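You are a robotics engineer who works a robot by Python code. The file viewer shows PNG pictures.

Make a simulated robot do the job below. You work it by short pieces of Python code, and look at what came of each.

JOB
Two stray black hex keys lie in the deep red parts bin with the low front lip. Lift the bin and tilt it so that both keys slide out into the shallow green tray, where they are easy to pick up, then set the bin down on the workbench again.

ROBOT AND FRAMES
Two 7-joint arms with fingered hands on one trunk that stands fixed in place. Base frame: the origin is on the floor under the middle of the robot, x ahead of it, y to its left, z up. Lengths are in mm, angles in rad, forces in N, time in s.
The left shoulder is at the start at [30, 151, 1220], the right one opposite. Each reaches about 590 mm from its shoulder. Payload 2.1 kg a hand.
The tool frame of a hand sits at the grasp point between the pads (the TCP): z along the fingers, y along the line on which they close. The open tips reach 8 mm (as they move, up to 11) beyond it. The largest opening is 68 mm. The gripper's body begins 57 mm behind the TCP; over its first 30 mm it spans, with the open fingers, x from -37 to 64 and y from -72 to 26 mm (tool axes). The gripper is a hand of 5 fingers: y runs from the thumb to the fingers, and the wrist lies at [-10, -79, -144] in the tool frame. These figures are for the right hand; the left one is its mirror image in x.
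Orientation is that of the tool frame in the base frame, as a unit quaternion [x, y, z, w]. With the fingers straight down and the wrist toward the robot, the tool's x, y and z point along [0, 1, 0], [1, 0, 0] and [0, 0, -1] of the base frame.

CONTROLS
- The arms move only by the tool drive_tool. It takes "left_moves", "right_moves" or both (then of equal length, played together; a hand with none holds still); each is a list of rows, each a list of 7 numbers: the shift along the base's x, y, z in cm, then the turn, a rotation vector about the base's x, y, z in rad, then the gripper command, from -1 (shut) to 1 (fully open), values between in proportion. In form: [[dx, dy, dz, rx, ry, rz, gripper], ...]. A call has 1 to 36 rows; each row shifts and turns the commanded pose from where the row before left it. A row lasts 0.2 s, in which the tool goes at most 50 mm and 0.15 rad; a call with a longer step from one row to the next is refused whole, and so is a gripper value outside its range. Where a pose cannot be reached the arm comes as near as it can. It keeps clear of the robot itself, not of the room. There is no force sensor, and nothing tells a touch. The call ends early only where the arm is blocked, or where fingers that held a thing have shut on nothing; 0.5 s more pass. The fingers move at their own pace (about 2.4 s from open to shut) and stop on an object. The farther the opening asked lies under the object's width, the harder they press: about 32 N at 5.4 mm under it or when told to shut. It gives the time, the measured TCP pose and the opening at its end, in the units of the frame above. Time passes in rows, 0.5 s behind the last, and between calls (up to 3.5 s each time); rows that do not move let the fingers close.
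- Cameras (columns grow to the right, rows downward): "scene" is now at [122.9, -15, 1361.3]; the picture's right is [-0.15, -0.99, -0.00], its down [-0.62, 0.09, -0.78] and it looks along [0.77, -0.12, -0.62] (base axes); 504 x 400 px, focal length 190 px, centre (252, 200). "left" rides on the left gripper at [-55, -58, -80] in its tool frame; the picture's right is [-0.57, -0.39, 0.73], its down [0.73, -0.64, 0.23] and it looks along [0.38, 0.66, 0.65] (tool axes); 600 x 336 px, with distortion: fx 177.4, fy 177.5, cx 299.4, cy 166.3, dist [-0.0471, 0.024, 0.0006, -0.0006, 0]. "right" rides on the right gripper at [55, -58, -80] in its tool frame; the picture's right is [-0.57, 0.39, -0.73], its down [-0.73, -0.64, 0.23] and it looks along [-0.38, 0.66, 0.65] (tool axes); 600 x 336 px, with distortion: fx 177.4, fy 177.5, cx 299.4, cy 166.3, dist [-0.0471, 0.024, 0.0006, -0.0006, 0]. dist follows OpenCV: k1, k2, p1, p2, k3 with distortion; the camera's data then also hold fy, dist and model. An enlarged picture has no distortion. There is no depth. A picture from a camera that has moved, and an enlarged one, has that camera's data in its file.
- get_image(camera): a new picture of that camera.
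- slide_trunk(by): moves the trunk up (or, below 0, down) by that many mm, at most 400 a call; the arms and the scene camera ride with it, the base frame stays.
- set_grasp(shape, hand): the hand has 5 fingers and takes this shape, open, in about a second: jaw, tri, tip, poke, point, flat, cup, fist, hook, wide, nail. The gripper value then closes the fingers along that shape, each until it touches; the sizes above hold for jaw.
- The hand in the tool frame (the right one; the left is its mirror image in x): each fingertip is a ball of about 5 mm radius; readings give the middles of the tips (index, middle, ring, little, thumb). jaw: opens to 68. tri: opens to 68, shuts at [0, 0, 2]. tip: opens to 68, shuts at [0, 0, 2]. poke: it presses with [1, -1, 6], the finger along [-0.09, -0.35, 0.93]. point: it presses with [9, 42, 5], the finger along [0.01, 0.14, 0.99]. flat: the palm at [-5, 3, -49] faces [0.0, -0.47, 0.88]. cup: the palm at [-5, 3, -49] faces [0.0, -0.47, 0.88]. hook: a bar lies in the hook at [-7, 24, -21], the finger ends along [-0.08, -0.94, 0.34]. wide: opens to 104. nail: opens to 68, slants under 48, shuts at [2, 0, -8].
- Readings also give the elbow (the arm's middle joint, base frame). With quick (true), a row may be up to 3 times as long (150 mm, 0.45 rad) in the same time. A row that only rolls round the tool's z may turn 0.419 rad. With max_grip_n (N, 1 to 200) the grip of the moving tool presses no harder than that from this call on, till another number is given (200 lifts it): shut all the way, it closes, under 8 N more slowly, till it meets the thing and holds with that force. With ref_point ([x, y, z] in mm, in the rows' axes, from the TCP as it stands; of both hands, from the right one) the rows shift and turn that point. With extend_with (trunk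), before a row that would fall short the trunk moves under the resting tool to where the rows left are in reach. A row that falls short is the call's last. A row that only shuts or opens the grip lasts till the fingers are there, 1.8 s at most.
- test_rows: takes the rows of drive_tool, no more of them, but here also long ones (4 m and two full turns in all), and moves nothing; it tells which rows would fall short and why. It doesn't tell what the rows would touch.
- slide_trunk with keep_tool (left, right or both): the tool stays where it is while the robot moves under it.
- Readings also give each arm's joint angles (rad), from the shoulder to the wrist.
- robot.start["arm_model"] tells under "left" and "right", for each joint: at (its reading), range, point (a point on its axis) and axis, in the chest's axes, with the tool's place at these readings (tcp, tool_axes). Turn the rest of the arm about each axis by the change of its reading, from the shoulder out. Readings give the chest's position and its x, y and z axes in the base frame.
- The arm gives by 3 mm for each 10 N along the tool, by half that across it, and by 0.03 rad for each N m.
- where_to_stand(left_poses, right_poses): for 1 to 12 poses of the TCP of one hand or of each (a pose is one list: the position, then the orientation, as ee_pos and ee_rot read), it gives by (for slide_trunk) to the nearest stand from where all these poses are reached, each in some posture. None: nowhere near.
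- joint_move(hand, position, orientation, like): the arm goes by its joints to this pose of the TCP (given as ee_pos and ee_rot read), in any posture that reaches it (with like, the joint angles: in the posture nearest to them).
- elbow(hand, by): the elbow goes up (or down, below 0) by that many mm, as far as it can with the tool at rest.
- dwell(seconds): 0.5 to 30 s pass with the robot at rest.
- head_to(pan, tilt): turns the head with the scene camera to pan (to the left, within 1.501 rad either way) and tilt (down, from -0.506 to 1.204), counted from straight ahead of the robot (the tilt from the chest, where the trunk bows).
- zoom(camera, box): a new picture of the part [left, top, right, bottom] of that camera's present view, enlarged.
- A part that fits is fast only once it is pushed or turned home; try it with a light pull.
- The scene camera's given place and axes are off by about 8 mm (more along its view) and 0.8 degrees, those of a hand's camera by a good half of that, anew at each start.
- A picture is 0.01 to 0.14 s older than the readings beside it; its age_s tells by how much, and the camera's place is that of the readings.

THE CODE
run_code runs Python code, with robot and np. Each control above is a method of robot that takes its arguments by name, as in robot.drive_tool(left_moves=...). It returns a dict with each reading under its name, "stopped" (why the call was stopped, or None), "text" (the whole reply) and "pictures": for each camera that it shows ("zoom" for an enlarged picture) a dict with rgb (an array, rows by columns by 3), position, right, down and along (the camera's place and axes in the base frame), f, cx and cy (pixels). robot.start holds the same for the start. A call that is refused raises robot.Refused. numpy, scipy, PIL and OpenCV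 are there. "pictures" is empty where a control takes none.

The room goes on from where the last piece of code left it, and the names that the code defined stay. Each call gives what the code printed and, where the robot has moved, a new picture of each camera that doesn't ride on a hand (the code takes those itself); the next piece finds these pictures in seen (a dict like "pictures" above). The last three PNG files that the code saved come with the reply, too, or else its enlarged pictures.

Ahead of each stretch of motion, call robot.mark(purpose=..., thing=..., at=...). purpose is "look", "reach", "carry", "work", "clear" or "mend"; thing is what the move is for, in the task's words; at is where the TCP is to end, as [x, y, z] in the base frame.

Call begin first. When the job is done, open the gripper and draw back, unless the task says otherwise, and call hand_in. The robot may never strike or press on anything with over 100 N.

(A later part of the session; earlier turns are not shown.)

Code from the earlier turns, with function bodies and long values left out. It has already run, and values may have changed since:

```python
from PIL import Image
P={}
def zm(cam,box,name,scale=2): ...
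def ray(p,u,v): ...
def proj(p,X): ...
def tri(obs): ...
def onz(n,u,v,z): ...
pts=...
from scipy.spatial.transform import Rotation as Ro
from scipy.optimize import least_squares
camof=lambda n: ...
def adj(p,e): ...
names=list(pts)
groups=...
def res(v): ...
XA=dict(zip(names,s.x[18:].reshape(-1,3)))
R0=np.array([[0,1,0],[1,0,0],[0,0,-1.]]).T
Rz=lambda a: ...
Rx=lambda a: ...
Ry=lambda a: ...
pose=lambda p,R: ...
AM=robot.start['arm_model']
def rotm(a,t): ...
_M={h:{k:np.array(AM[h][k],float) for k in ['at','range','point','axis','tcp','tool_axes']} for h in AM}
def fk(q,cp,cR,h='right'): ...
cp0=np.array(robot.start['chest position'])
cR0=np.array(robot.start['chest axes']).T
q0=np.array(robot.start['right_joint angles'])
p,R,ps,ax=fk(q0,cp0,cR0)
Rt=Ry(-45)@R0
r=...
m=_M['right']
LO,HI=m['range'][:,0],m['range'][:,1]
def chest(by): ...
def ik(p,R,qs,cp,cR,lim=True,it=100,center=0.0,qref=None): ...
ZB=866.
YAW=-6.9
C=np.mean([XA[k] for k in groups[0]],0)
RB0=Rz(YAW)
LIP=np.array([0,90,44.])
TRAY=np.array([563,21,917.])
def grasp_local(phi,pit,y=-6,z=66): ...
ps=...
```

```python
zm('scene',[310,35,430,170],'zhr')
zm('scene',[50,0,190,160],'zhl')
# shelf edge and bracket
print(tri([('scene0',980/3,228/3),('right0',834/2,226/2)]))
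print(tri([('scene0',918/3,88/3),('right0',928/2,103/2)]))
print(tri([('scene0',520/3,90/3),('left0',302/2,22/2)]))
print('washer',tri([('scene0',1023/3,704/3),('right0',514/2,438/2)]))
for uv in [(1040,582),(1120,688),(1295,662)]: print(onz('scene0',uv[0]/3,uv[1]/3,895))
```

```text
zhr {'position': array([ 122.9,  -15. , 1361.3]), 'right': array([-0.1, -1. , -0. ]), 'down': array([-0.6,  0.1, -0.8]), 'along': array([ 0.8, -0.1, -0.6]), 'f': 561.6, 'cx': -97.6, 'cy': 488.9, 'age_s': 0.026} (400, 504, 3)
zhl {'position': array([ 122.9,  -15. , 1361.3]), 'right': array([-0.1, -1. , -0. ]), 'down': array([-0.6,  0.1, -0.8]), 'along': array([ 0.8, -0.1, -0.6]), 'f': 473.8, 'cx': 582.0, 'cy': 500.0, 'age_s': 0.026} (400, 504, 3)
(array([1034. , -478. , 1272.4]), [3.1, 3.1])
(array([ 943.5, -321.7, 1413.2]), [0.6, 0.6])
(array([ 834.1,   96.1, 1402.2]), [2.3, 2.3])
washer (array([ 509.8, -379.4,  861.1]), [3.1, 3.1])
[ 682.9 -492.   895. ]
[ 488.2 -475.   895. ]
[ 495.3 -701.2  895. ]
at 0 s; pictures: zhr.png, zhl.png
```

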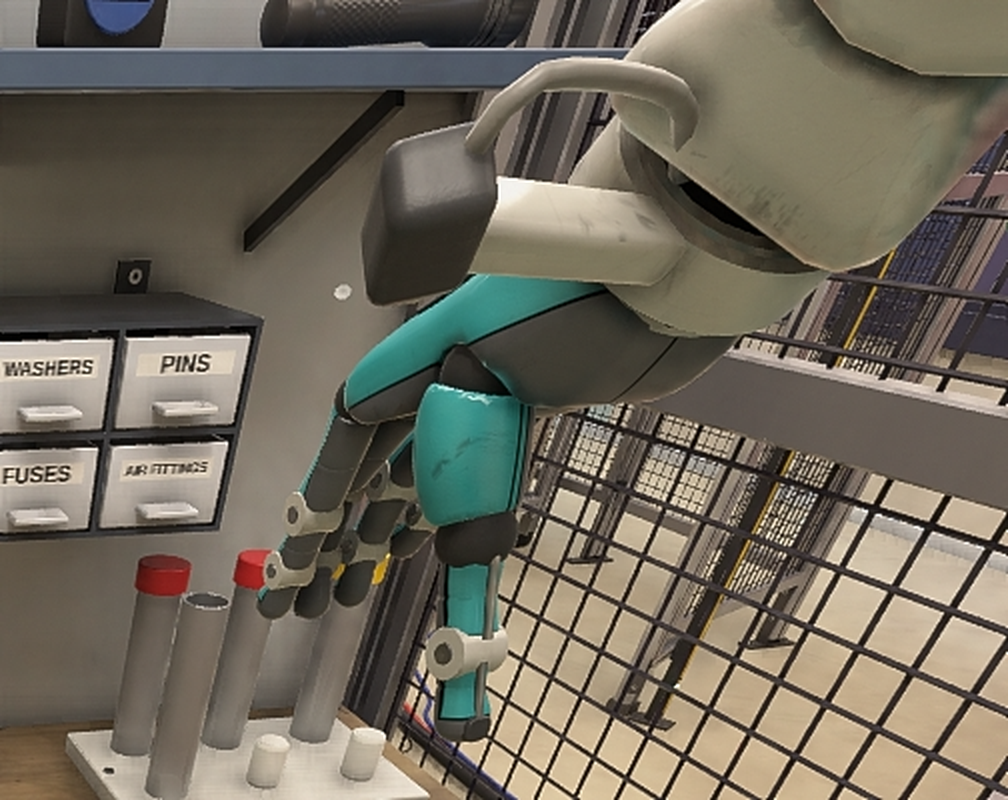

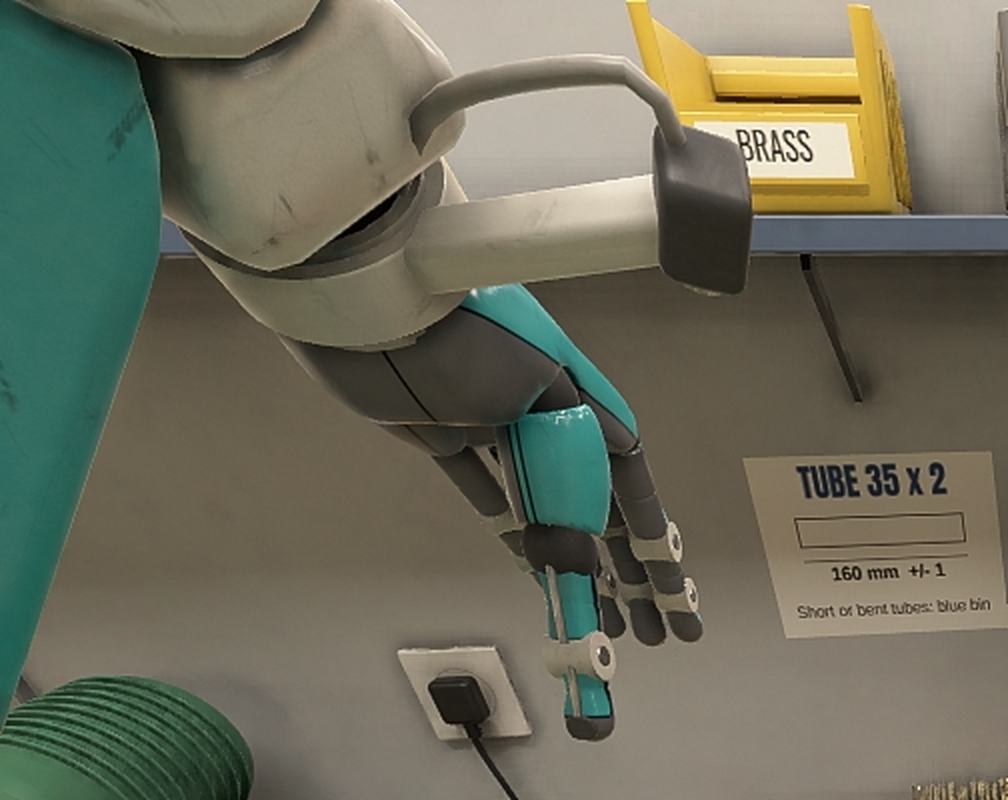

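```python
gl,GR=grasp_local(0,8,y=-4,z=52); gl[0]=-63.5
Gp=C+RB0@gl; GRw=RB0@GR
pre=Gp-GRw[:,2]*83; print(Gp,pre)
BY=-170
hi=pre+[0,0,-BY]
qh,e,ps=ik(hi,GRw,[1.5,.5,-1.08,.9,.9,-1.1,.43],cp0,cR0,center=.3); print(np.round(qh,2).tolist(),e,ps[3])
for t in np.linspace(0,1,11):
    p,R,ps,_=fk(q0+(qh-q0)*t,cp0,cR0); print(round(t,1),p,ps[5],p+R@[55,-58,-80])
cp,cR=chest(BY)
qg,e,ps=ik(Gp,GRw,qh,cp,cR,center=.3); print(np.round(qg,2).tolist(),e)
L=[pose(Gp,GRw),pose(pre,GRw)]
for th in [60,90,130]:
    RB=Rz(55)@Rx(-th); o=TRAY+[0,0,30]-RB@LIP; L.append(pose(o+RB@gl,RB@GR))
print(robot.where_to_stand(right_poses=L)['text'])
```

```text
[ 533.2 -203.9  918. ] [ 521.8 -202.6 1000.2]
[1.68, 0.5, -1.22, 0.84, 1.02, -1.18, 0.44] 8.776475510216255e-07 [ 231.6 -235.4 1242.4]
0.0 [ 364.6 -189.1 1250.1] [ 284.5 -199.  1393.5] [ 306.2 -134.1 1329.8]
0.1 [ 373.4 -118.4 1262. ] [ 303.3 -198.4 1387.6] [ 319.6 -110.2 1361.2]
0.2 [ 372.8  -63.1 1301. ] [ 321.3 -197.7 1380.4] [ 338.6 -107.7 1399.1]
0.3 [ 380.1  -38.4 1358.4] [ 338.4 -197.  1372.1] [ 370.5 -128.1 1426.6]
0.4 [ 407.1  -49.1 1413.8] [ 354.3 -196.4 1362.9] [ 412.  -161.2 1427.6]
0.5 [ 453.5  -87.9 1443.9] [ 369.  -196.1 1353.1] [ 451.1 -191.1 1397.7]
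0.6 [ 507.  -139.3 1434.3] [ 382.5 -196.  1342.8] [ 475.5 -204.7 1347.6]
0.7 [ 550.1 -185.8 1385.2] [ 394.6 -196.4 1332.3] [ 481.  -198.5 1296.6]
0.8 [ 568.7 -214.  1310.9] [ 405.4 -197.2 1321.8] [ 473.8 -178.6 1260.8]
0.9 [ 557.8 -218.6 1232.6] [ 414.8 -198.5 1311.5] [ 464.4 -156.1 1244.6]
1.0 [ 521.8 -202.6 1170.2] [ 422.8 -200.4 1301.7] [ 460.3 -139.7 1241.3]
[1.52, 0.59, -1.27, 1.0, 0.95, -1.01, 0.59] 2.0399139634143945e-08
by: -200.0
at 0 s; pictures: scene
```

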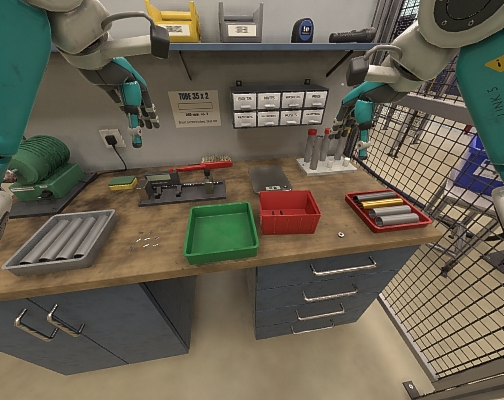

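```python
def ease(n):
    t=np.linspace(0,1,n+1); return t*t*(3-2*t)
d=np.array([-5,175,-30.])
rows=[list(d*s/10)+[0,0,0,1] for s in np.diff(ease(7))]
t=robot.test_rows(left_moves=rows); print(t['text'])
if 'would fall short' not in t['text']:
    robot.mark(purpose='clear',thing='space over the green tray',at=[400,265,1238])
    r=robot.drive_tool(left_moves=rows); print(r['stopped'],r['left_ee_pos'])
    robot.mark(purpose='reach',thing='red parts bin',at=[float(x) for x in hi])
    try:
        g=pose(hi,GRw)
        r=robot.joint_move(hand='right',position=g[:3],orientation=g[3:],like=[float(x) for x in qh]); print(r['text'])
    except robot.Refused as ex: print('refused',ex)
```

```text
every row is in reach
left fingertips at the last pose, as now bent (base frame): [[437.0, 262.0, 1236.0], [438.0, 273.0, 1235.0], [438.0, 284.0, 1238.0], [436.0, 294.0, 1250.0], [360.0, 266.0, 1237.0]]
None [396.2, 266.9, 1240.1]
time: 6.5
left_ee_pos: [396.4, 267.4, 1240.0]
left_ee_rot: [0.707, 0.707, -0.001, 0.0]
left_grip_width: 67.6
left_shape: jaw
left_fingertips: [[-3.9, 38.1, 1.5], [7.8, 38.8, 2.7], [17.8, 38.6, -0.1], [27.6, 37.4, -11.6], [-0.2, -39.8, 0.8]]
left_joint angles: [1.7, 0.962, -0.883, 1.433, 1.23, -1.726, 0.335]
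left_elbow: [171.0, 320.0, 1246.2]
right_ee_pos: [525.6, -202.0, 1169.4]
right_ee_rot: [0.747, 0.661, 0.046, 0.052]
right_grip_width: 68.0
right_shape: jaw
right_fingertips: [[3.5, 38.1, 1.4], [-7.3, 39.3, 2.9], [-17.6, 39.1, -0.5], [-27.7, 38.4, -12.8], [-0.2, -39.2, 1.1]]
right_joint angles: [1.655, 0.513, -1.147, 0.876, 0.972, -1.208, 0.445]
right_elbow: [232.0, -239.0, 1238.8]
trunk travel left (down, up): [-460.0, 444.0]
chest position: [17.4, 1.1, 1221.1]
chest axes: [[0.9988, 0.0, -0.0482], [0.0, 1.0, -0.0006], [0.0482, 0.0006, 0.9988]]
head pan, tilt: [-0.148, 0.668]
at 6 s; pictures: scene
```

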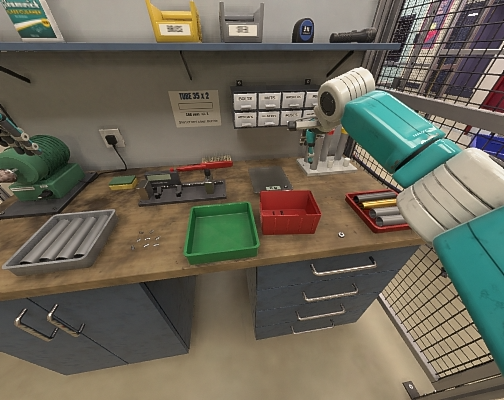

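```python
def hz(cam,Xs,name,pad=12):
    p=robot.get_image(camera=cam)['pictures'][cam]; P[name+'_full']=p
    uv=proj(p,np.array(Xs)); H,W=p['rgb'].shape[:2]
    b=[max(0,int(uv[:,0].min()-pad)),max(0,int(uv[:,1].min()-pad)),min(W,int(uv[:,0].max()+pad)),min(H,int(uv[:,1].max()+pad))]
    return zm(cam,b,name)
BINL=np.array([[sx*(65 if z else 62),sy*(92 if z else 89),z] for z in (0,90) for sx,sy in [(-1,1),(1,1),(1,-1),(-1,-1)]],float)
BINW=C+BINL@RB0.T
hz('right',BINW,'rz3')
robot.mark(purpose='reach',thing='red parts bin',at=[float(x) for x in pre])
r=robot.slide_trunk(by=BY); print(r['text'])
hz('right',BINW,'rz4')
hz('scene',np.vstack([BINW,pre+[0,0,40]]),'z4')
```

```text
rz3 {'position': array([ 464.6, -138.4, 1240.8]), 'right': array([ 0.2, -0.6,  0.8]), 'down': array([-0.7, -0.7, -0.3]), 'along': array([ 0.7, -0.5, -0.5]), 'f': 360.9, 'cx': 549.8, 'cy': 102.0, 'age_s': 0.037} (332, 600, 3)
time: 9.3
left_ee_pos: [398.4, 265.6, 1068.8]
left_ee_rot: [0.707, 0.707, 0.0, -0.001]
left_grip_width: 67.6
left_shape: jaw
left_fingertips: [[-3.9, 38.1, 1.5], [7.8, 38.8, 2.7], [17.8, 38.6, -0.1], [27.6, 37.4, -11.6], [-0.2, -39.8, 0.8]]
left_joint angles: [1.541, 0.853, -0.457, 1.529, 1.021, -1.951, 0.281]
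left_elbow: [200.9, 305.1, 1048.3]
right_ee_pos: [524.3, -202.2, 1000.1]
right_ee_rot: [0.747, 0.661, 0.046, 0.053]
right_grip_width: 68.0
right_shape: jaw
right_fingertips: [[3.5, 38.1, 1.4], [-7.3, 39.3, 2.9], [-17.6, 39.1, -0.5], [-27.7, 38.4, -12.8], [-0.2, -39.2, 1.1]]
right_joint angles: [1.484, 0.452, -0.595, 1.08, 0.579, -1.459, 0.34]
right_elbow: [247.0, -233.4, 1028.4]
trunk travel left (down, up): [-290.0, 614.0]
chest position: [31.9, -0.1, 1050.2]
chest axes: [[0.993, -0.0001, -0.1181], [0.0, 1.0, -0.0005], [0.1181, 0.0005, 0.993]]
head pan, tilt: [-0.148, 0.668]
rz4 {'position': array([ 462.9, -139.9, 1071.2]), 'right': array([ 0.2, -0.6,  0.8]), 'down': array([-0.7, -0.7, -0.3]), 'along': array([ 0.7, -0.5, -0.5]), 'f': 260.4, 'cx': 406.9, 'cy': 171.0, 'age_s': 0.038} (332, 600, 3)
z4 {'position': array([ 144.3,  -13.3, 1189.8]), 'right': array([-0.1, -1. ,  0. ]), 'down': array([-0.6,  0.1, -0.8]), 'along': array([ 0.8, -0.1, -0.6]), 'f': 902.6, 'cx': 18.7, 'cy': 352.4, 'age_s': 0.028} (400, 504, 3)
at 9 s; pictures: scene, rz3.png, rz4.png, z4.png
```

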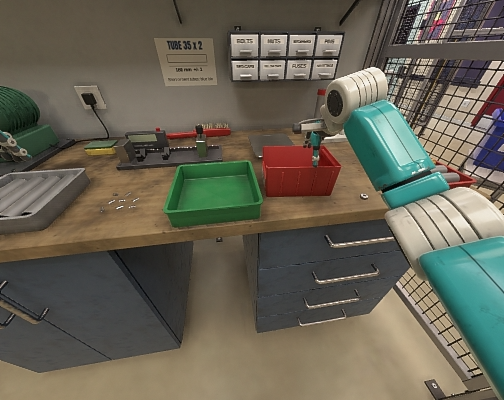

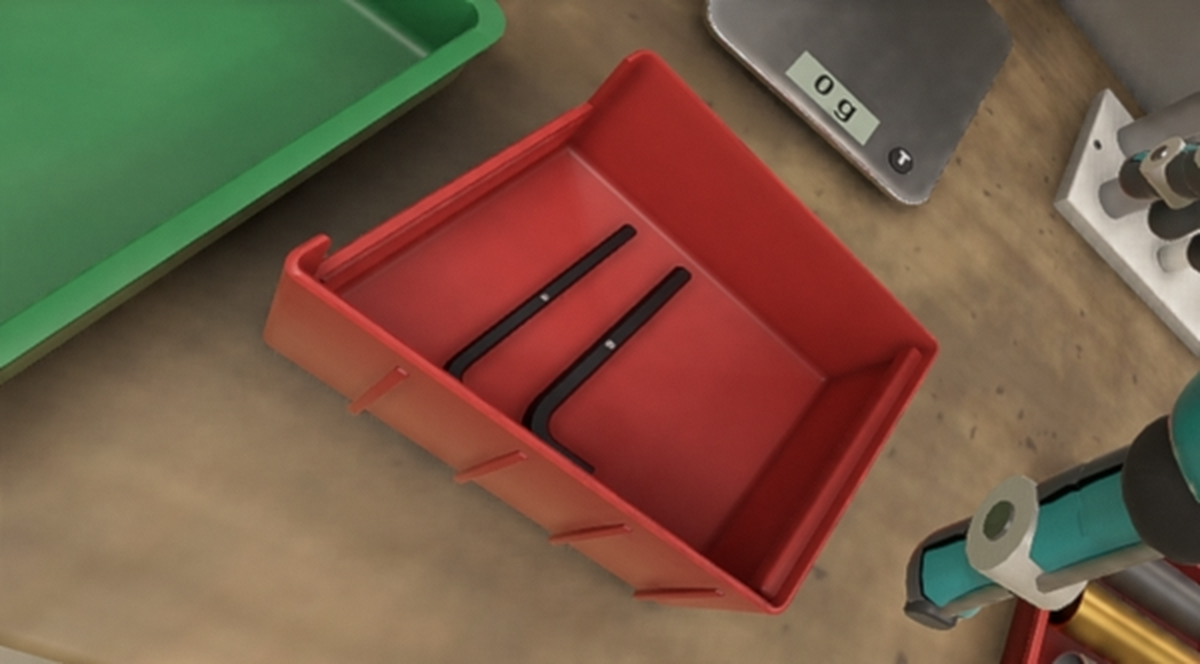

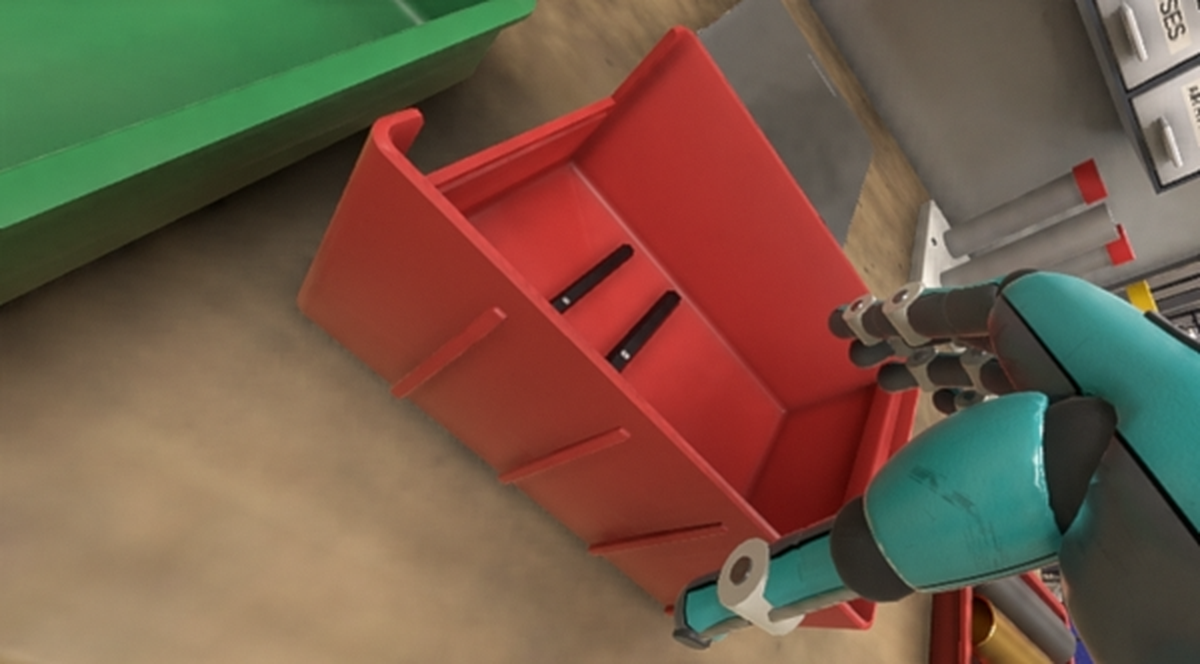

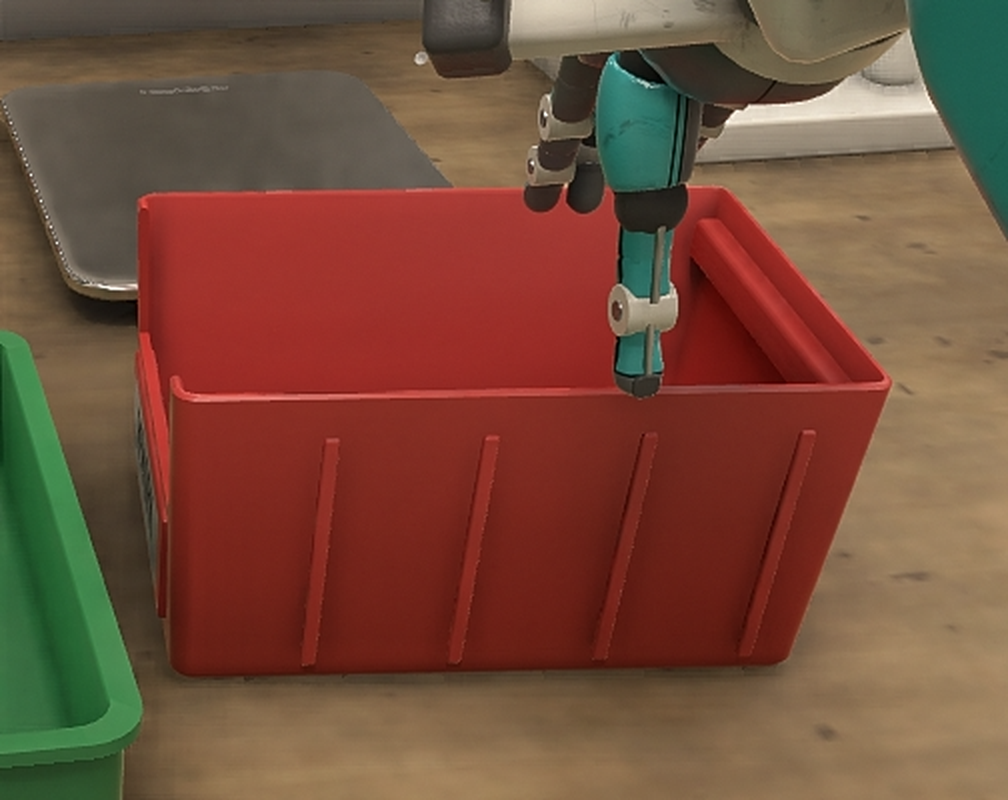

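```python
add={
'top near front':[('rz3',287,264),('rz4',374,133),('z4',176,399)],
'top far front':[('rz3',644,51),('rz4',684,27),('z4',143,196)],
'top near back':[('rz3',778,612),('z4',889,386)],
'top far back':[('rz3',938,346),('z4',722,187)],
'bot near front':[('rz3',264,339),('rz4',298,305),('z4',177,674)],
'bot near back':[('z4',785,663)],
'rib1 top':[('rz3',402,372),('rz4',499,313),('z4',333,439)],
'rib2 top':[('rz3',521,455),('rz4',626,433),('z4',492,437)],
'rib3 top':[('rz3',627,528),('rz4',722,527),('z4',651,434)],
'rib4 top':[('rz3',719,592),('z4',808,432)],
'key1 end':[('rz3',632,229),('rz4',629,249)],
'key2 end':[('rz3',686,272),('rz4',675,294)],
'T':[('rz3',902,159)],
'lip far':[('rz3',590,104),('rz4',612,100),('z4',143,333)],
'floor far back':[('rz3',826,380),('rz4',785,410)],
}
for k,v in add.items(): pts[k]=pts[k]+[(n,u/2,w/2) for n,u,w in v]
pts['flange near']=[('rz3',326/2,235/2),('rz4',417/2,110/2),('z4',175/2,378/2),('lz1',409/2,484/2)]
pts['floor far front']=[('rz3',569/2,148/2),('rz4',570/2,160/2),('rz1',468/2,165/2)]
def adj(p,e):
    q=dict(p); B=np.array([p['right'],p['down'],p['along']]).T
    R=Ro.from_rotvec(B@e[3:]).as_matrix()
    q['position']=np.array(p['position'])+B@e[:3]
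    for k in ['right','down','along']: q[k]=R@np.array(p[k])
    return q
names=list(pts); X0=np.array([tri(pts[k])[0] for k in names])
tp=np.array(r['right_ee_pos']); tR=Ro.from_quat(r['right_ee_rot']).as_matrix(); ft=np.array(r['right_fingertips'])
known=[(tp+tR@ft[0],'z4',541/2,195/2),(tp+tR@ft[1],'z4',583/2,196/2),(tp+tR@ft[4],'z4',638/2,378/2),(tp+tR@ft[0],'rz4',843/2,322/2),(tp+tR@ft[1],'rz4',864/2,353/2),(tp+tR@ft[2],'rz4',892/2,377/2)]
for X,n,u,w in known: print(n,proj(P[n],X)*2,u*2,w*2)
def res2(v):
    E=v[:18].reshape(3,6); X=v[18:].reshape(-1,3); r=[]
    A={n:adj(P[n],E[camof(n)]) for n in set(o[0] for k in names for o in pts[k])}
    for i,k in enumerate(names):
        for n,u,w in pts[k]:
            p=A[n]; dep=(X[i]-p['position'])@p['along']; r+=list((proj(p,X[i])-[u,w])/p['f']*dep/(0.8 if k.startswith(('rib','T','key','knot')) else 1.5))
    for Xk,n,u,w in known:
        p=A[n]; dep=(Xk-p['position'])@p['along']; r+=list((proj(p,Xk)-[u,w])/p['f']*dep/1.0)
    for c in range(3):
        s=1 if c==0 else .55
        r+=list(E[c,:3]/(5*s))+list(E[c,3:]/(0.009*s))
    for g in groups:
        z=np.array([X[names.index(k),2] for k in g]); r+=list((z-z.mean())/0.7)
    return np.array(r)
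s=least_squares(res2,np.r_[np.zeros(18),X0.ravel()],x_scale=np.r_[np.tile([1,1,1,.002,.002,.002],3),np.ones(X0.size)],loss='soft_l1')
E=s.x[:18].reshape(3,6); XA=dict(zip(names,s.x[18:].reshape(-1,3)))
print(E[:,:3],np.degrees(E[:,3:]),np.sqrt(np.mean(s.fun**2)))
for k in names: print(k,XA[k],RB0.T@(XA[k]-C))
hz('right',C+np.array([[-60,90,44],[60,90,50],[60,80,0],[-60,90,90]])@RB0.T,'rz5',5)
```

```text
z4 [530.9 195.7] 541.0 195.0
z4 [570.6 198. ] 583.0 196.0
z4 [620.5 376.8] 638.0 378.0
rz4 [840.3 320.7] 843.0 322.0
rz4 [859.4 349.2] 864.0 353.0
rz4 [888.9 374.2] 892.0 377.0
[[ 0.7  1.   9.6]
 [-0.8 -0.5 -4.5]
 [ 2.  -1.   3.2]] [[ 0.5 -0.2  0.2]
 [ 0.1 -0.2 -0.4]
 [ 0.2 -0.1 -0.1]] 0.4392419288932141
top near front [ 537.2 -106.6  968.2] [-71.3  93.1 102.2]
top far front [ 660.4 -121.3  968.6] [ 52.8  93.3 102.6]
top near back [ 516.  -281.8  968.4] [-71.2 -83.4 102.4]
top far back [ 641.2 -296.3  968.4] [ 54.8 -82.7 102.4]
bot near front [ 538.8 -110.7  880.9] [-69.2  89.2  14.9]
bot near back [ 518.5 -277.9  880.8] [-69.2 -79.2  14.8]
rib1 top [ 529.5 -144.4  957.8] [-74.3  54.7  91.8]
rib2 top [ 524.7 -184.   957.9] [-74.4  14.7  91.9]
rib3 top [ 520.2 -223.7  957.8] [-74.1 -25.2  91.8]
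rib4 top [ 515.3 -263.6  957.8] [-74.1 -65.4  91.8]
key1 end [ 641.1 -169.5  884.9] [39.5 43.2 18.9]
key2 end [ 639.  -199.4  886.4] [41.  13.2 20.4]
T [ 776.7 -255.7  898.1] [184.4 -26.1  32.1]
lip far [ 651.5 -121.5  927.2] [44.  92.1 61.2]
floor far back [ 635.1 -289.8  886. ] [ 47.9 -77.   20. ]
tray in far right [647.9 -75.6 930.5] [ 34.9 137.2  64.5]
tray in far left [648.9 113.8 930.4] [ 13.2 325.3  64.4]
tray in near left [462.8 112.6 930.4] [-171.4  301.8   64.4]
tray in near right [463.3 -74.9 930.2] [-148.5  115.7   64.2]
tray floor far right [649.1 -71.8 886.1] [ 35.7 141.1  20.1]
tray floor far left [648.8 112.  886.1] [ 13.3 323.5  20.1]
screw [765.4  10.6 892.7] [141.2 236.8  26.7]
knot [451.2 -54.7 869.9] [-162.9  134.3    3.9]
flange near [ 546.5 -107.5  969.2] [-61.9  93.4 103.2]
floor far front [ 653.6 -127.   886.4] [46.8 86.8 20.4]
rz5 {'position': array([ 462.9, -139.9, 1071.2]), 'right': array([ 0.2, -0.6,  0.8]), 'down': array([-0.7, -0.7, -0.3]), 'along': array([ 0.7, -0.5, -0.5]), 'f': 1001.7, 'cx': 960.2, 'cy': 495.3, 'age_s': 0.038} (332, 600, 3)
at 9 s; pictures: rz5.png
```

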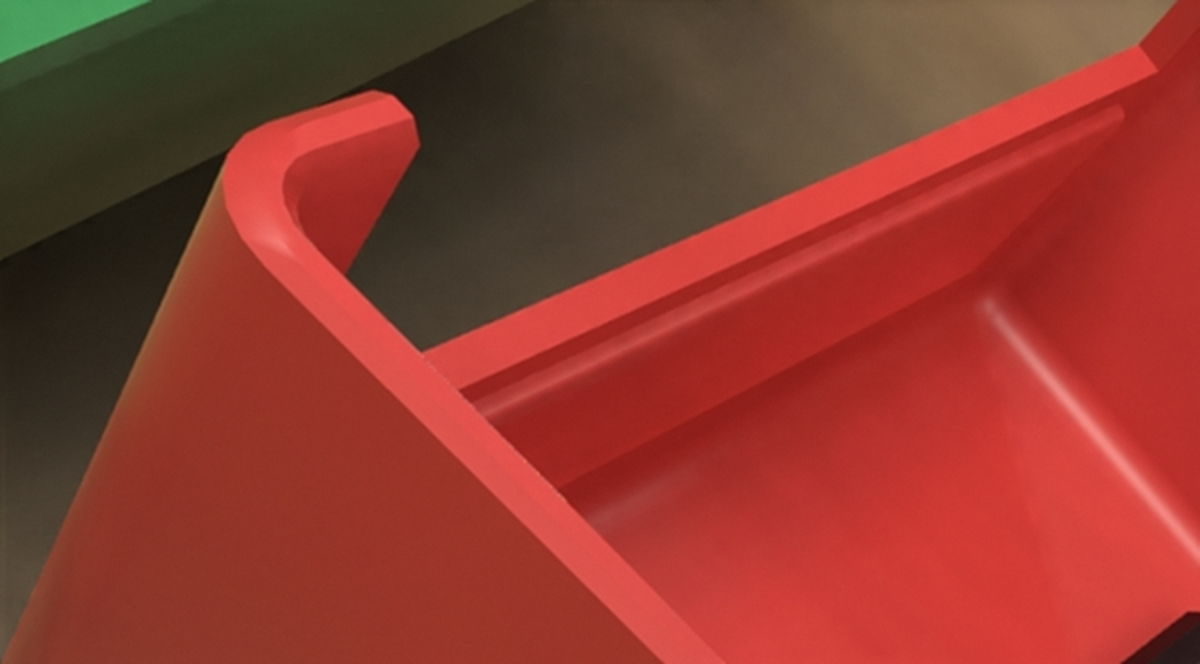

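```python
for k in ['rib1 top','rib2 top','rib3 top','top near front','key1 end']:
    print(k,*tri([o for o in pts[k] if o[0][0]=='r']),*tri([o for o in pts[k] if o[0][0]=='z']),*tri(pts[k]))
ZB=881.5
C=np.mean([XA[k] for k in groups[0]],0); C[2]=ZB; YAW=-6.8; RB0=Rz(YAW); print(C)
BINL=np.array([[sx*(63 if z else 61),sy*(90 if z else 87),z] for z in (0,87) for sx,sy in [(-1,1),(1,1),(1,-1),(-1,-1)]],float)
LIP=np.array([0,88,45.]); TRAY=np.array([556,19,930.5])
gl,GR=grasp_local(0,8,y=-5,z=48); gl[0]=-61.5
Gp=C+RB0@gl; GRw=RB0@GR; print(Gp)
last=r
def cur(r): return np.array(r['right_ee_pos']),Ro.from_quat(r['right_ee_rot']).as_matrix()
def torows(start,poses,grips):
    p,R=start; rows=[]
    if np.isscalar(grips): grips=[grips]*len(poses)
    for (p2,R2),g in zip(poses,grips):
        rows.append([float(x) for x in list((p2-p)/10)+list(Ro.from_matrix(R2@R.T).as_rotvec())+[g]]); p,R=p2,R2
    return rows
PSI=52
pd=Rz(PSI)@np.array([0,1.,0])
LP=TRAY-20*pd+[5,0,24]
def pourpose(th,lp=None,psi=None):
    RB=Rz(PSI if psi is None else psi)@Rx(-th); o=(LP if lp is None else lp)-RB@LIP
    return o+RB@gl,RB@GR
seq=[(Gp,GRw),(Gp+[0,0,80],GRw)]
pe,_=pourpose(80)
for t in [.25,.5,.75,1]:
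    seq.append((seq[1][0]*(1-t)+pe*t+[0,0,25*np.sin(np.pi*t)],Rz(YAW+(PSI-YAW)*t)@Rx(-80*t)@GR))
for th in [100,120,140]: seq.append(pourpose(th))
print(robot.test_rows(right_moves=torows(cur(last),seq,0))['text'])
cp=np.array(last['chest position']); cR=np.array(last['chest axes']).T; q=np.array(last['right_joint angles'])
for p,R in seq:
    q,e,ps=ik(p,R,q,cp,cR); RB=R@GR.T; B=p+(BINL-gl)@RB.T
    print(p,np.round(q,2).tolist(),round(e,3),'minz',B[:,2].min().round(),'cam',p+R@[55,-58,-80],'wr',ps[5])
```

```text
rib1 top [ 533.8 -147.4  955.5] [0.6, 0.4, 0.7] [ 516.7 -143.1  964.2] [0.5, 0.5] [ 533.3 -147.7  952.2] [3.5, 2.6, 3.4, 1.4, 1.5, 2.0]
rib2 top [ 528.5 -187.1  955.8] [0.3, 0.8, 0.6] [ 513.  -182.5  963.6] [0.4, 0.4] [ 528.1 -188.   952.7] [3.3, 1.9, 2.7, 1.9, 1.7, 1.9]
rib3 top [ 524.3 -227.   954.1] [0.4, 0.3, 0.5] [ 508.8 -222.3  963.4] [0.6, 0.6] [ 523.2 -228.3  952.6] [3.3, 2.2, 2.5, 1.9, 1.3, 2.5]
top near front [ 541.2 -110.   965.6] [0.6, 0.5, 0.5] [ 523.9 -104.8  974.4] [0.6, 0.6] [ 541.9 -109.1  961.8] [3.5, 2.1, 1.9, 0.1, 1.3, 2.2]
key1 end [ 645.2 -173.1  883.4] [0.4, 0.5, 0.3] [  30.9   13.1 1447.1] [0.0] [ 648.7 -174.   874.9] [3.0, 2.6, 3.7, 0.8, 3.2]
[ 588.7 -201.5  881.5]
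[ 527.  -199.2  929.5]
every row is in reach
right fingertips at the last pose, as now bent (base frame): [[503.0, 32.0, 1007.0], [497.0, 38.0, 1015.0], [489.0, 44.0, 1020.0], [475.0, 51.0, 1016.0], [458.0, -30.0, 1017.0]]
[ 527.  -199.2  929.5] [1.29, 0.46, -0.61, 1.1, 0.54, -1.28, 0.38] 0.0 minz 882.0 cam [ 465.5 -136.4 1000.6] wr [ 428.1 -197.2 1061. ]
[ 527.  -199.2 1009.5] [1.54, 0.41, -0.61, 0.97, 0.57, -1.43, 0.31] 0.0 minz 962.0 cam [ 465.5 -136.4 1080.6] wr [ 428.1 -197.2 1141. ]
[ 532.6 -161.9 1036.5] [1.67, 0.28, -0.76, 0.89, 0.53, -1.43, 0.03] 0.0 minz 960.0 cam [ 454.2  -96.  1084.5] wr [ 430.2 -140.  1163.4]
[ 538.2 -124.5 1053.1] [1.68, 0.23, -0.89, 1.01, 0.47, -1.37, -0.17] 0.0 minz 957.0 cam [ 441.1  -69.8 1072.2] wr [ 417.7  -91.3 1160.1]
[ 543.7  -87.2 1055. ] [1.61, 0.26, -1.02, 1.22, 0.37, -1.23, -0.31] 0.0 minz 951.0 cam [ 435.2  -57.9 1043. ] wr [ 399.4  -60.2 1129.3]
[ 549.3  -49.9 1046.6] [1.51, 0.32, -1.15, 1.37, 0.16, -0.95, -0.37] 0.0 minz 948.0 cam [ 444.3  -54.9 1004.8] wr [ 388.   -48.8 1079.1]
[ 523.8  -30.  1045.6] [1.42, 0.33, -1.27, 1.54, -0.29, -1.0, -0.28] 0.0 minz 945.0 cam [433.9 -46.8 979. ] wr [ 359.8  -26.8 1032.4]
[ 500.2  -11.5 1033.5] [1.32, 0.32, -1.4, 1.55, -0.74, -1.02, -0.21] 0.0 minz 932.0 cam [431.1 -44.6 950.3] wr [346.  -16.  976.3]
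[ 481.2    3.3 1012. ] [1.26, 0.28, -1.54, 1.39, -1.2, -1.06, -0.08] 0.0 minz 921.0 cam [436.2 -48.5 922.1] wr [348.1 -17.6 917.6]
at 9 s; pictures: scene
```

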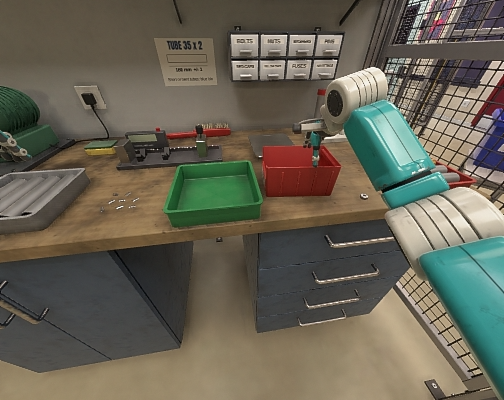

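```python
Gp=np.array([528,-200.5,929.])
p0,Rc=cur(last)
S=ease(6)[1:]
rows=torows((p0,GRw),[(p0+(Gp-p0)*s,GRw) for s in S],[0.9,0.7,0.5,0.3,0.1,0.0])
robot.mark(purpose='reach',thing='red parts bin',at=[float(x) for x in Gp])
last=robot.drive_tool(right_moves=rows)
def show(r): print(r['stopped'],*[f"\n{k}: {r[k]}" for k in ['right_ee_pos','right_ee_rot','right_grip_width','right_fingertips','right_joint angles','chest position']])
show(last)
BINW=C+BINL@RB0.T
hz('right',BINW,'rz6')
hz('scene',np.vstack([BINW,Gp+[0,0,80]]),'z6')
zm('right',[220,110,430,300],'rz6b')
```

```text
None 
right_ee_pos: [526.1, -201.4, 929.0] 
right_ee_rot: [0.747, 0.661, 0.046, 0.053] 
right_grip_width: 33.2 
right_fingertips: [[4.1, 20.6, 1.7], [-6.3, 20.2, 3.1], [-18.3, 22.4, -0.2], [-28.3, 23.1, -7.7], [0.0, -22.3, 2.4]] 
right_joint angles: [1.267, 0.478, -0.597, 1.161, 0.534, -1.312, 0.398] 
chest position: [32.0, -0.2, 1050.1]
rz6 {'position': array([ 465.3, -137.8, 1001.1]), 'right': array([ 0.2, -0.6,  0.8]), 'down': array([-0.7, -0.7, -0.3]), 'along': array([ 0.7, -0.5, -0.5]), 'f': 204.7, 'cx': 334.4, 'cy': 196.6, 'age_s': 0.021} (332, 600, 3)
z6 {'position': array([ 144.4,  -13.3, 1189.8]), 'right': array([-0.1, -1. ,  0. ]), 'down': array([-0.6,  0.1, -0.8]), 'along': array([ 0.8, -0.1, -0.6]), 'f': 927.5, 'cx': 14.7, 'cy': 346.8, 'age_s': 0.044} (400, 504, 3)
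rz6b {'position': array([ 465.3, -137.8, 1001.1]), 'right': array([ 0.2, -0.6,  0.8]), 'down': array([-0.7, -0.7, -0.3]), 'along': array([ 0.7, -0.5, -0.5]), 'f': 303.4, 'cx': 254.8, 'cy': 98.4, 'age_s': 0.021} (332, 600, 3)
at 12 s; pictures: scene, rz6.png, z6.png, rz6b.png
```

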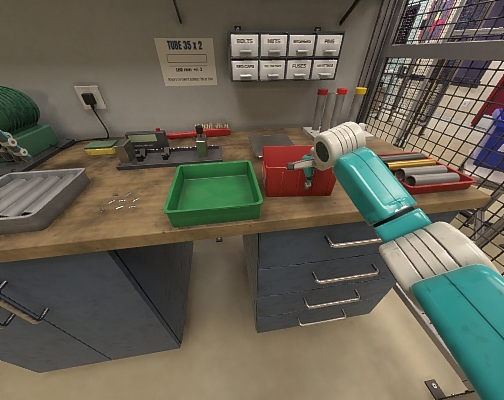

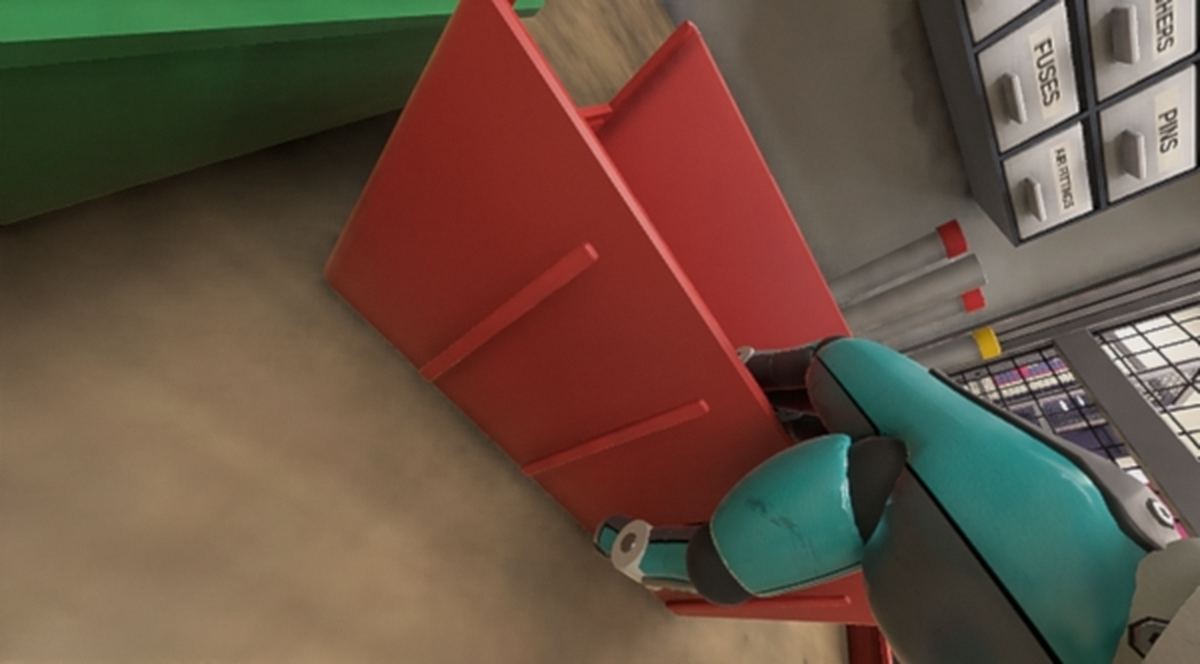

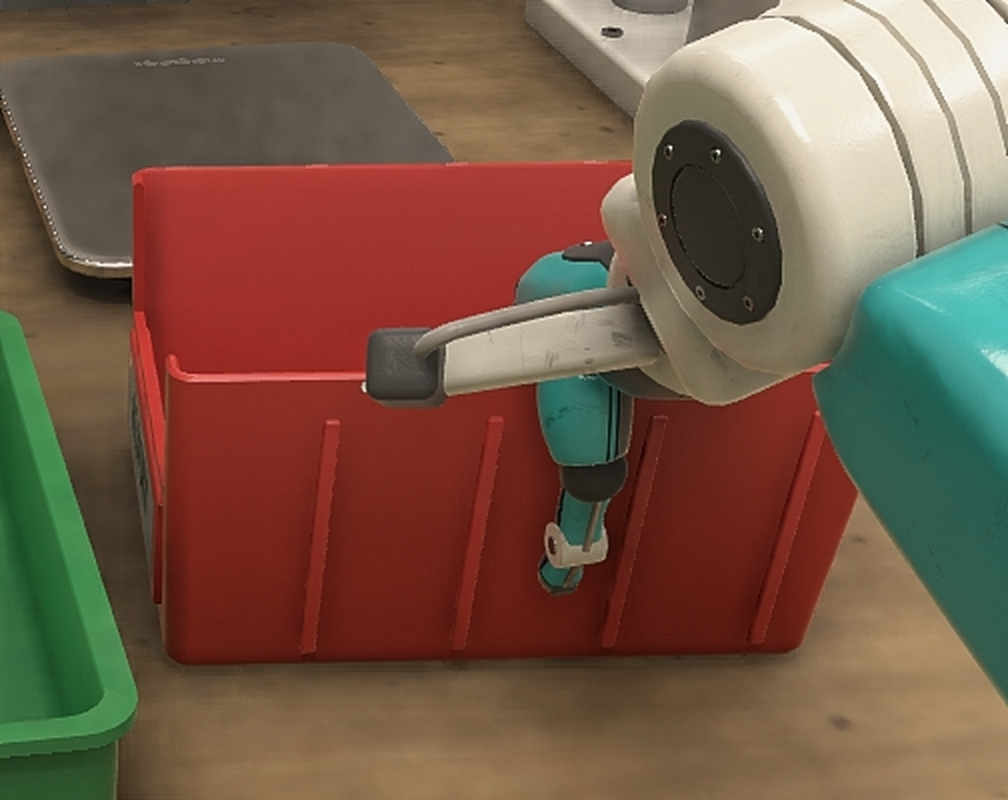

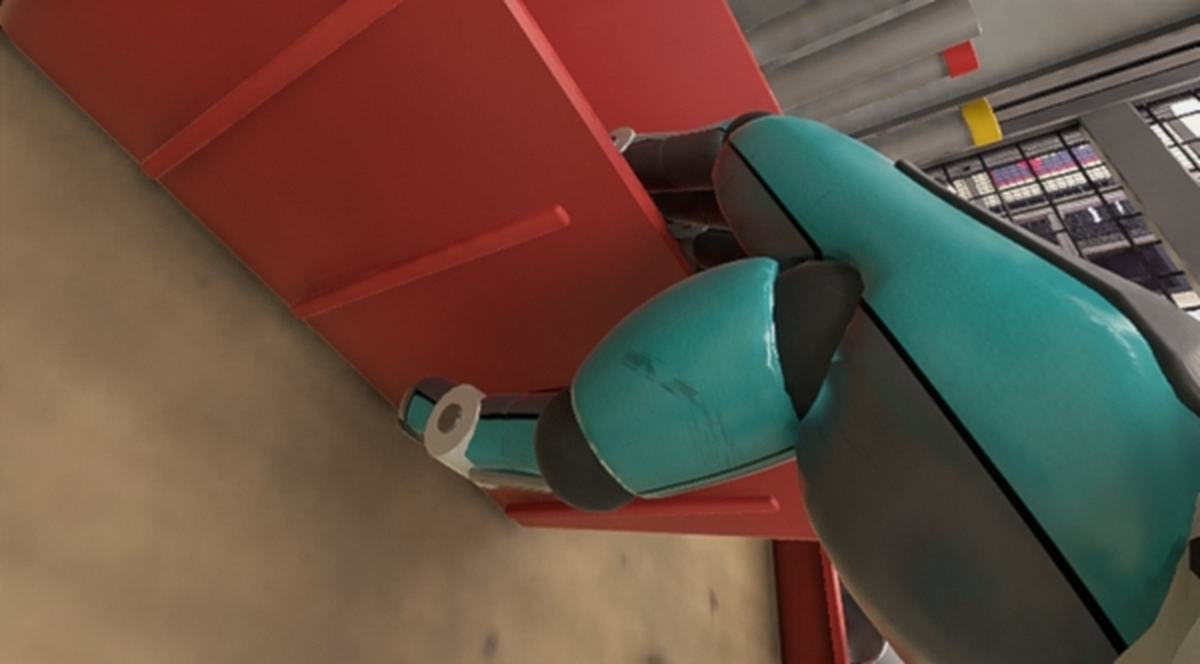

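```python
for k,u,w in [('rib1 top',592,250),('rib2 top',705,405),('top far front',692,22),('bot near front',324,277)]:
    print(k,proj(adj(P['rz6'],E[1]),XA[k])*2,(u,w),tri([o for o in pts[k] if o[0][0]=='r']+[('rz6',u/2,w/2)]))
last=robot.drive_tool(right_moves=[[0,0,0,0,0,0,-1]])
show(last)
hz('right',BINW,'rz7')
hz('scene',np.vstack([BINW,Gp+[0,0,80]]),'z7')
```

```text
rib1 top [588.7 254.9] (592, 250) (array([ 533.2, -147.3,  956.8]), [0.4, 0.5, 0.9, 0.2])
rib2 top [703.1 410.2] (705, 405) (array([ 528.2, -186.8,  956.7]), [0.5, 0.8, 0.6, 0.3])
top far front [691.3  29.5] (692, 22) (array([ 663.4, -124.4,  968.2]), [0.4, 0.3, 1.1, 1.0])
bot near front [321.5 279.6] (324, 277) (array([ 541.6, -114.3,  882.2]), [0.4, 0.4, 0.7, 0.1])
None 
right_ee_pos: [526.2, -201.7, 928.5] 
right_ee_rot: [0.746, 0.662, 0.046, 0.053] 
right_grip_width: 0.0 
right_fingertips: [[3.1, 3.0, 1.6], [-6.3, -7.8, -2.4], [-16.9, -3.9, -1.9], [-27.6, -0.6, -8.9], [12.7, 6.7, -5.4]] 
right_joint angles: [1.265, 0.48, -0.597, 1.162, 0.536, -1.311, 0.396] 
chest position: [32.3, -0.1, 1050.1]
rz7 {'position': array([ 465.4, -138.2, 1000.6]), 'right': array([ 0.2, -0.6,  0.8]), 'down': array([-0.7, -0.7, -0.3]), 'along': array([ 0.7, -0.5, -0.5]), 'f': 204.7, 'cx': 334.4, 'cy': 196.6, 'age_s': 0.044} (332, 600, 3)
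z7 {'position': array([ 144.8,  -13.3, 1189.7]), 'right': array([-0.1, -1. ,  0. ]), 'down': array([-0.6,  0.1, -0.8]), 'along': array([ 0.8, -0.1, -0.6]), 'f': 927.5, 'cx': 14.7, 'cy': 346.8, 'age_s': 0.033} (400, 504, 3)
at 14 s; pictures: scene, rz7.png, z7.png
```

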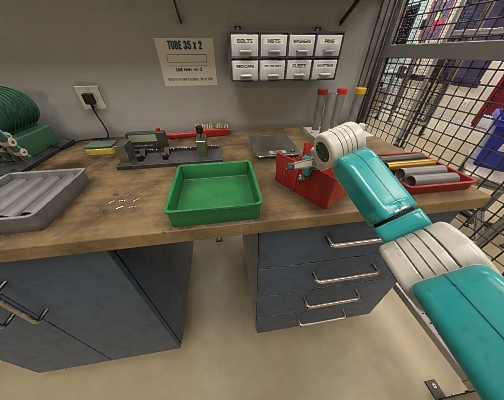

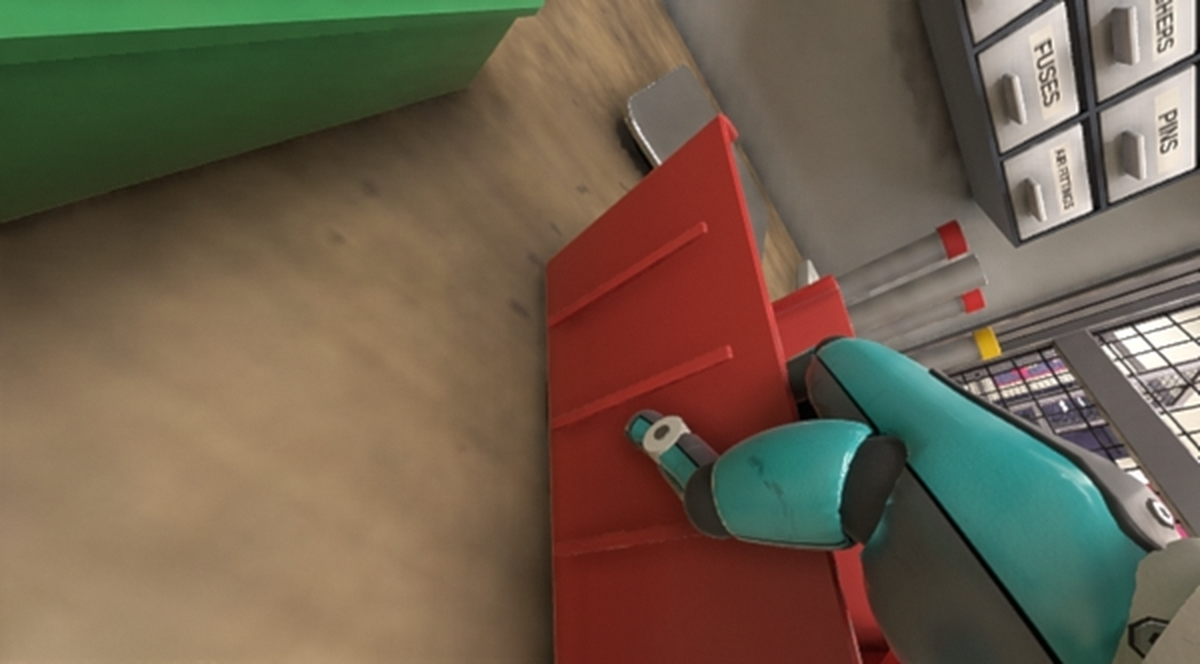

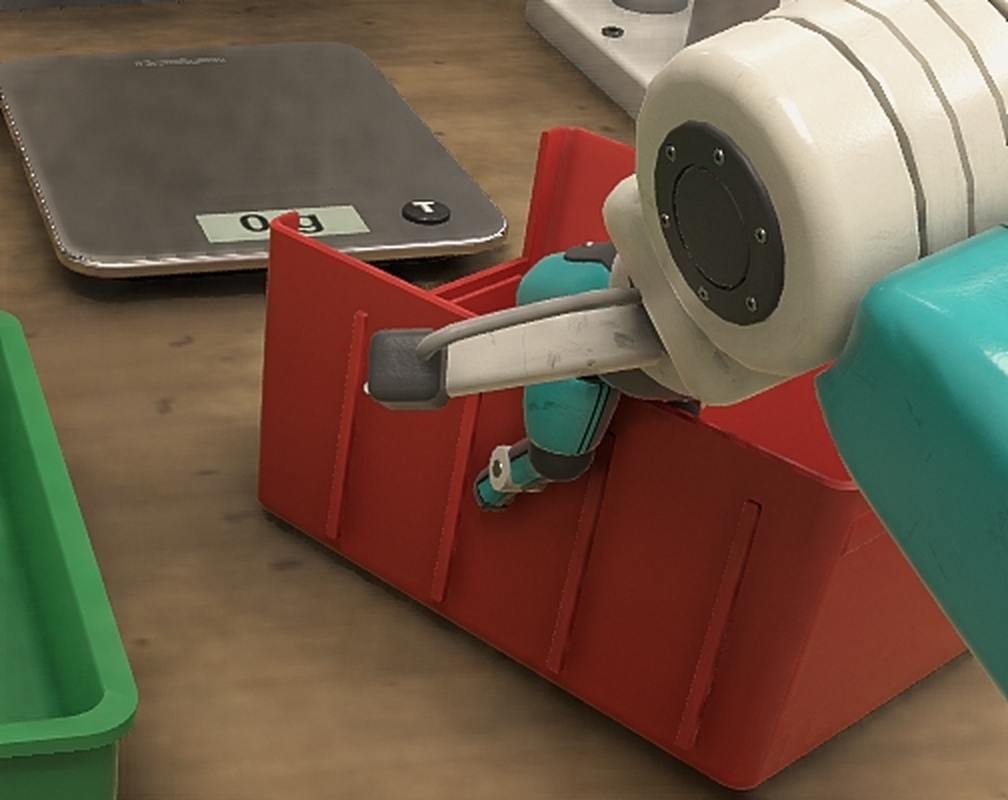

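```python
BM={k:RB0.T@(XA[k]-C) for k in names if not k.startswith(('tray','T','screw','knot','key'))}
for k in BM: print(k,BM[k])
def fitbin(obs,o0,R_0):
    def f(v):
        R=Ro.from_rotvec(v[3:]).as_matrix()@R_0; r=[]
        for k,n,u,w in obs:
            p=adj(P[n],E[camof(n)]); X=v[:3]+R@BM[k]; dep=(X-p['position'])@p['along']
            r+=list((proj(p,X)-[u/2,w/2])/p['f']*dep)
        return np.array(r)
    s=least_squares(f,np.r_[o0,0,0,0],x_scale=[1,1,1,.01,.01,.01],loss='soft_l1')
    R=Ro.from_rotvec(s.x[3:]).as_matrix()@R_0
    print('bin',s.x[:3],'yaw,pitch,roll',Ro.from_matrix(R).as_euler('ZYX',degrees=True),'res',s.fun)
    return s.x[:3],R
obs=[('rib1 top','rz7',704,227),('rib2 top','rz7',729,352),('top near front','rz7',722,115),('bot near front','rz7',546,267),('top far front','rz7',833,276),
('top near front','z7',273,222),('top far front','z7',570,128),('rib1 top','z7',360,313),('rib4 top','z7',752,503),('top near back','z7',838,489),('bot near back','z7',742,790),('bot near front','z7',260,505)]
ob,RBn=fitbin(obs,C,Rz(-45))
tp,tR=cur(last)
for f in last['right_fingertips']: print(RBn.T@(tp+tR@np.array(f)-ob))
zm('right',[260,140,400,250],'rz7b')
hz('left',ob+BINL@RBn.T,'lz7') if False else None
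p=robot.get_image(camera='left')['pictures']['left']; Image.fromarray(p['rgb']).resize((1200,672),Image.LANCZOS).save('l7.png')
zm('scene',[265,130,400,225],'z7b')
```

```text
top near front [-62.4  88.2  86.7]
top far front [61.7 88.1 87.1]
top near back [-62.7 -88.4  86.9]
top far back [ 63.4 -87.9  86.9]
bot near front [-60.3  84.2  -0.6]
bot near back [-60.6 -84.2  -0.7]
rib1 top [-65.5  49.7  76.3]
rib2 top [-65.6   9.8  76.4]
rib3 top [-65.4 -30.1  76.3]
rib4 top [-65.5 -70.3  76.3]
lip far [52.9 86.9 45.7]
floor far back [ 56.5 -82.2   4.5]
flange near [-53.   88.4  87.7]
floor far front [55.7 81.7  4.9]
bin [ 564.1 -244.   884.6] yaw,pitch,roll [-60.4   1.5  -0.7] res [ 0.5  0.   0.2 -0.1 -0.3  1.6  0.6  0.3  2.6  9.  -1.8  0.7 -2.7 -0.2
 -0.8 -0.3  0.3 -0.5  1.9 -0.1 -1.2  0.7 -1.3  0.1]
[-57.2  -8.   41.2]
[-56.4 -22.7  43.5]
[-45.5 -25.8  43.8]
[-35.7 -30.4  51.4]
[-63.5  -0.3  48.6]
rz7b {'position': array([ 465.4, -138.2, 1000.6]), 'right': array([ 0.2, -0.6,  0.8]), 'down': array([-0.7, -0.7, -0.3]), 'along': array([ 0.7, -0.5, -0.5]), 'f': 526.4, 'cx': 206.7, 'cy': 79.0, 'age_s': 0.044} (332, 600, 3)
z7b {'position': array([ 144.8,  -13.3, 1189.7]), 'right': array([-0.1, -1. ,  0. ]), 'down': array([-0.6,  0.1, -0.8]), 'along': array([ 0.8, -0.1, -0.6]), 'f': 707.6, 'cx': -48.5, 'cy': 284.0, 'age_s': 0.033} (400, 504, 3)
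at 14 s; pictures: rz7b.png, l7.png, z7b.png
```

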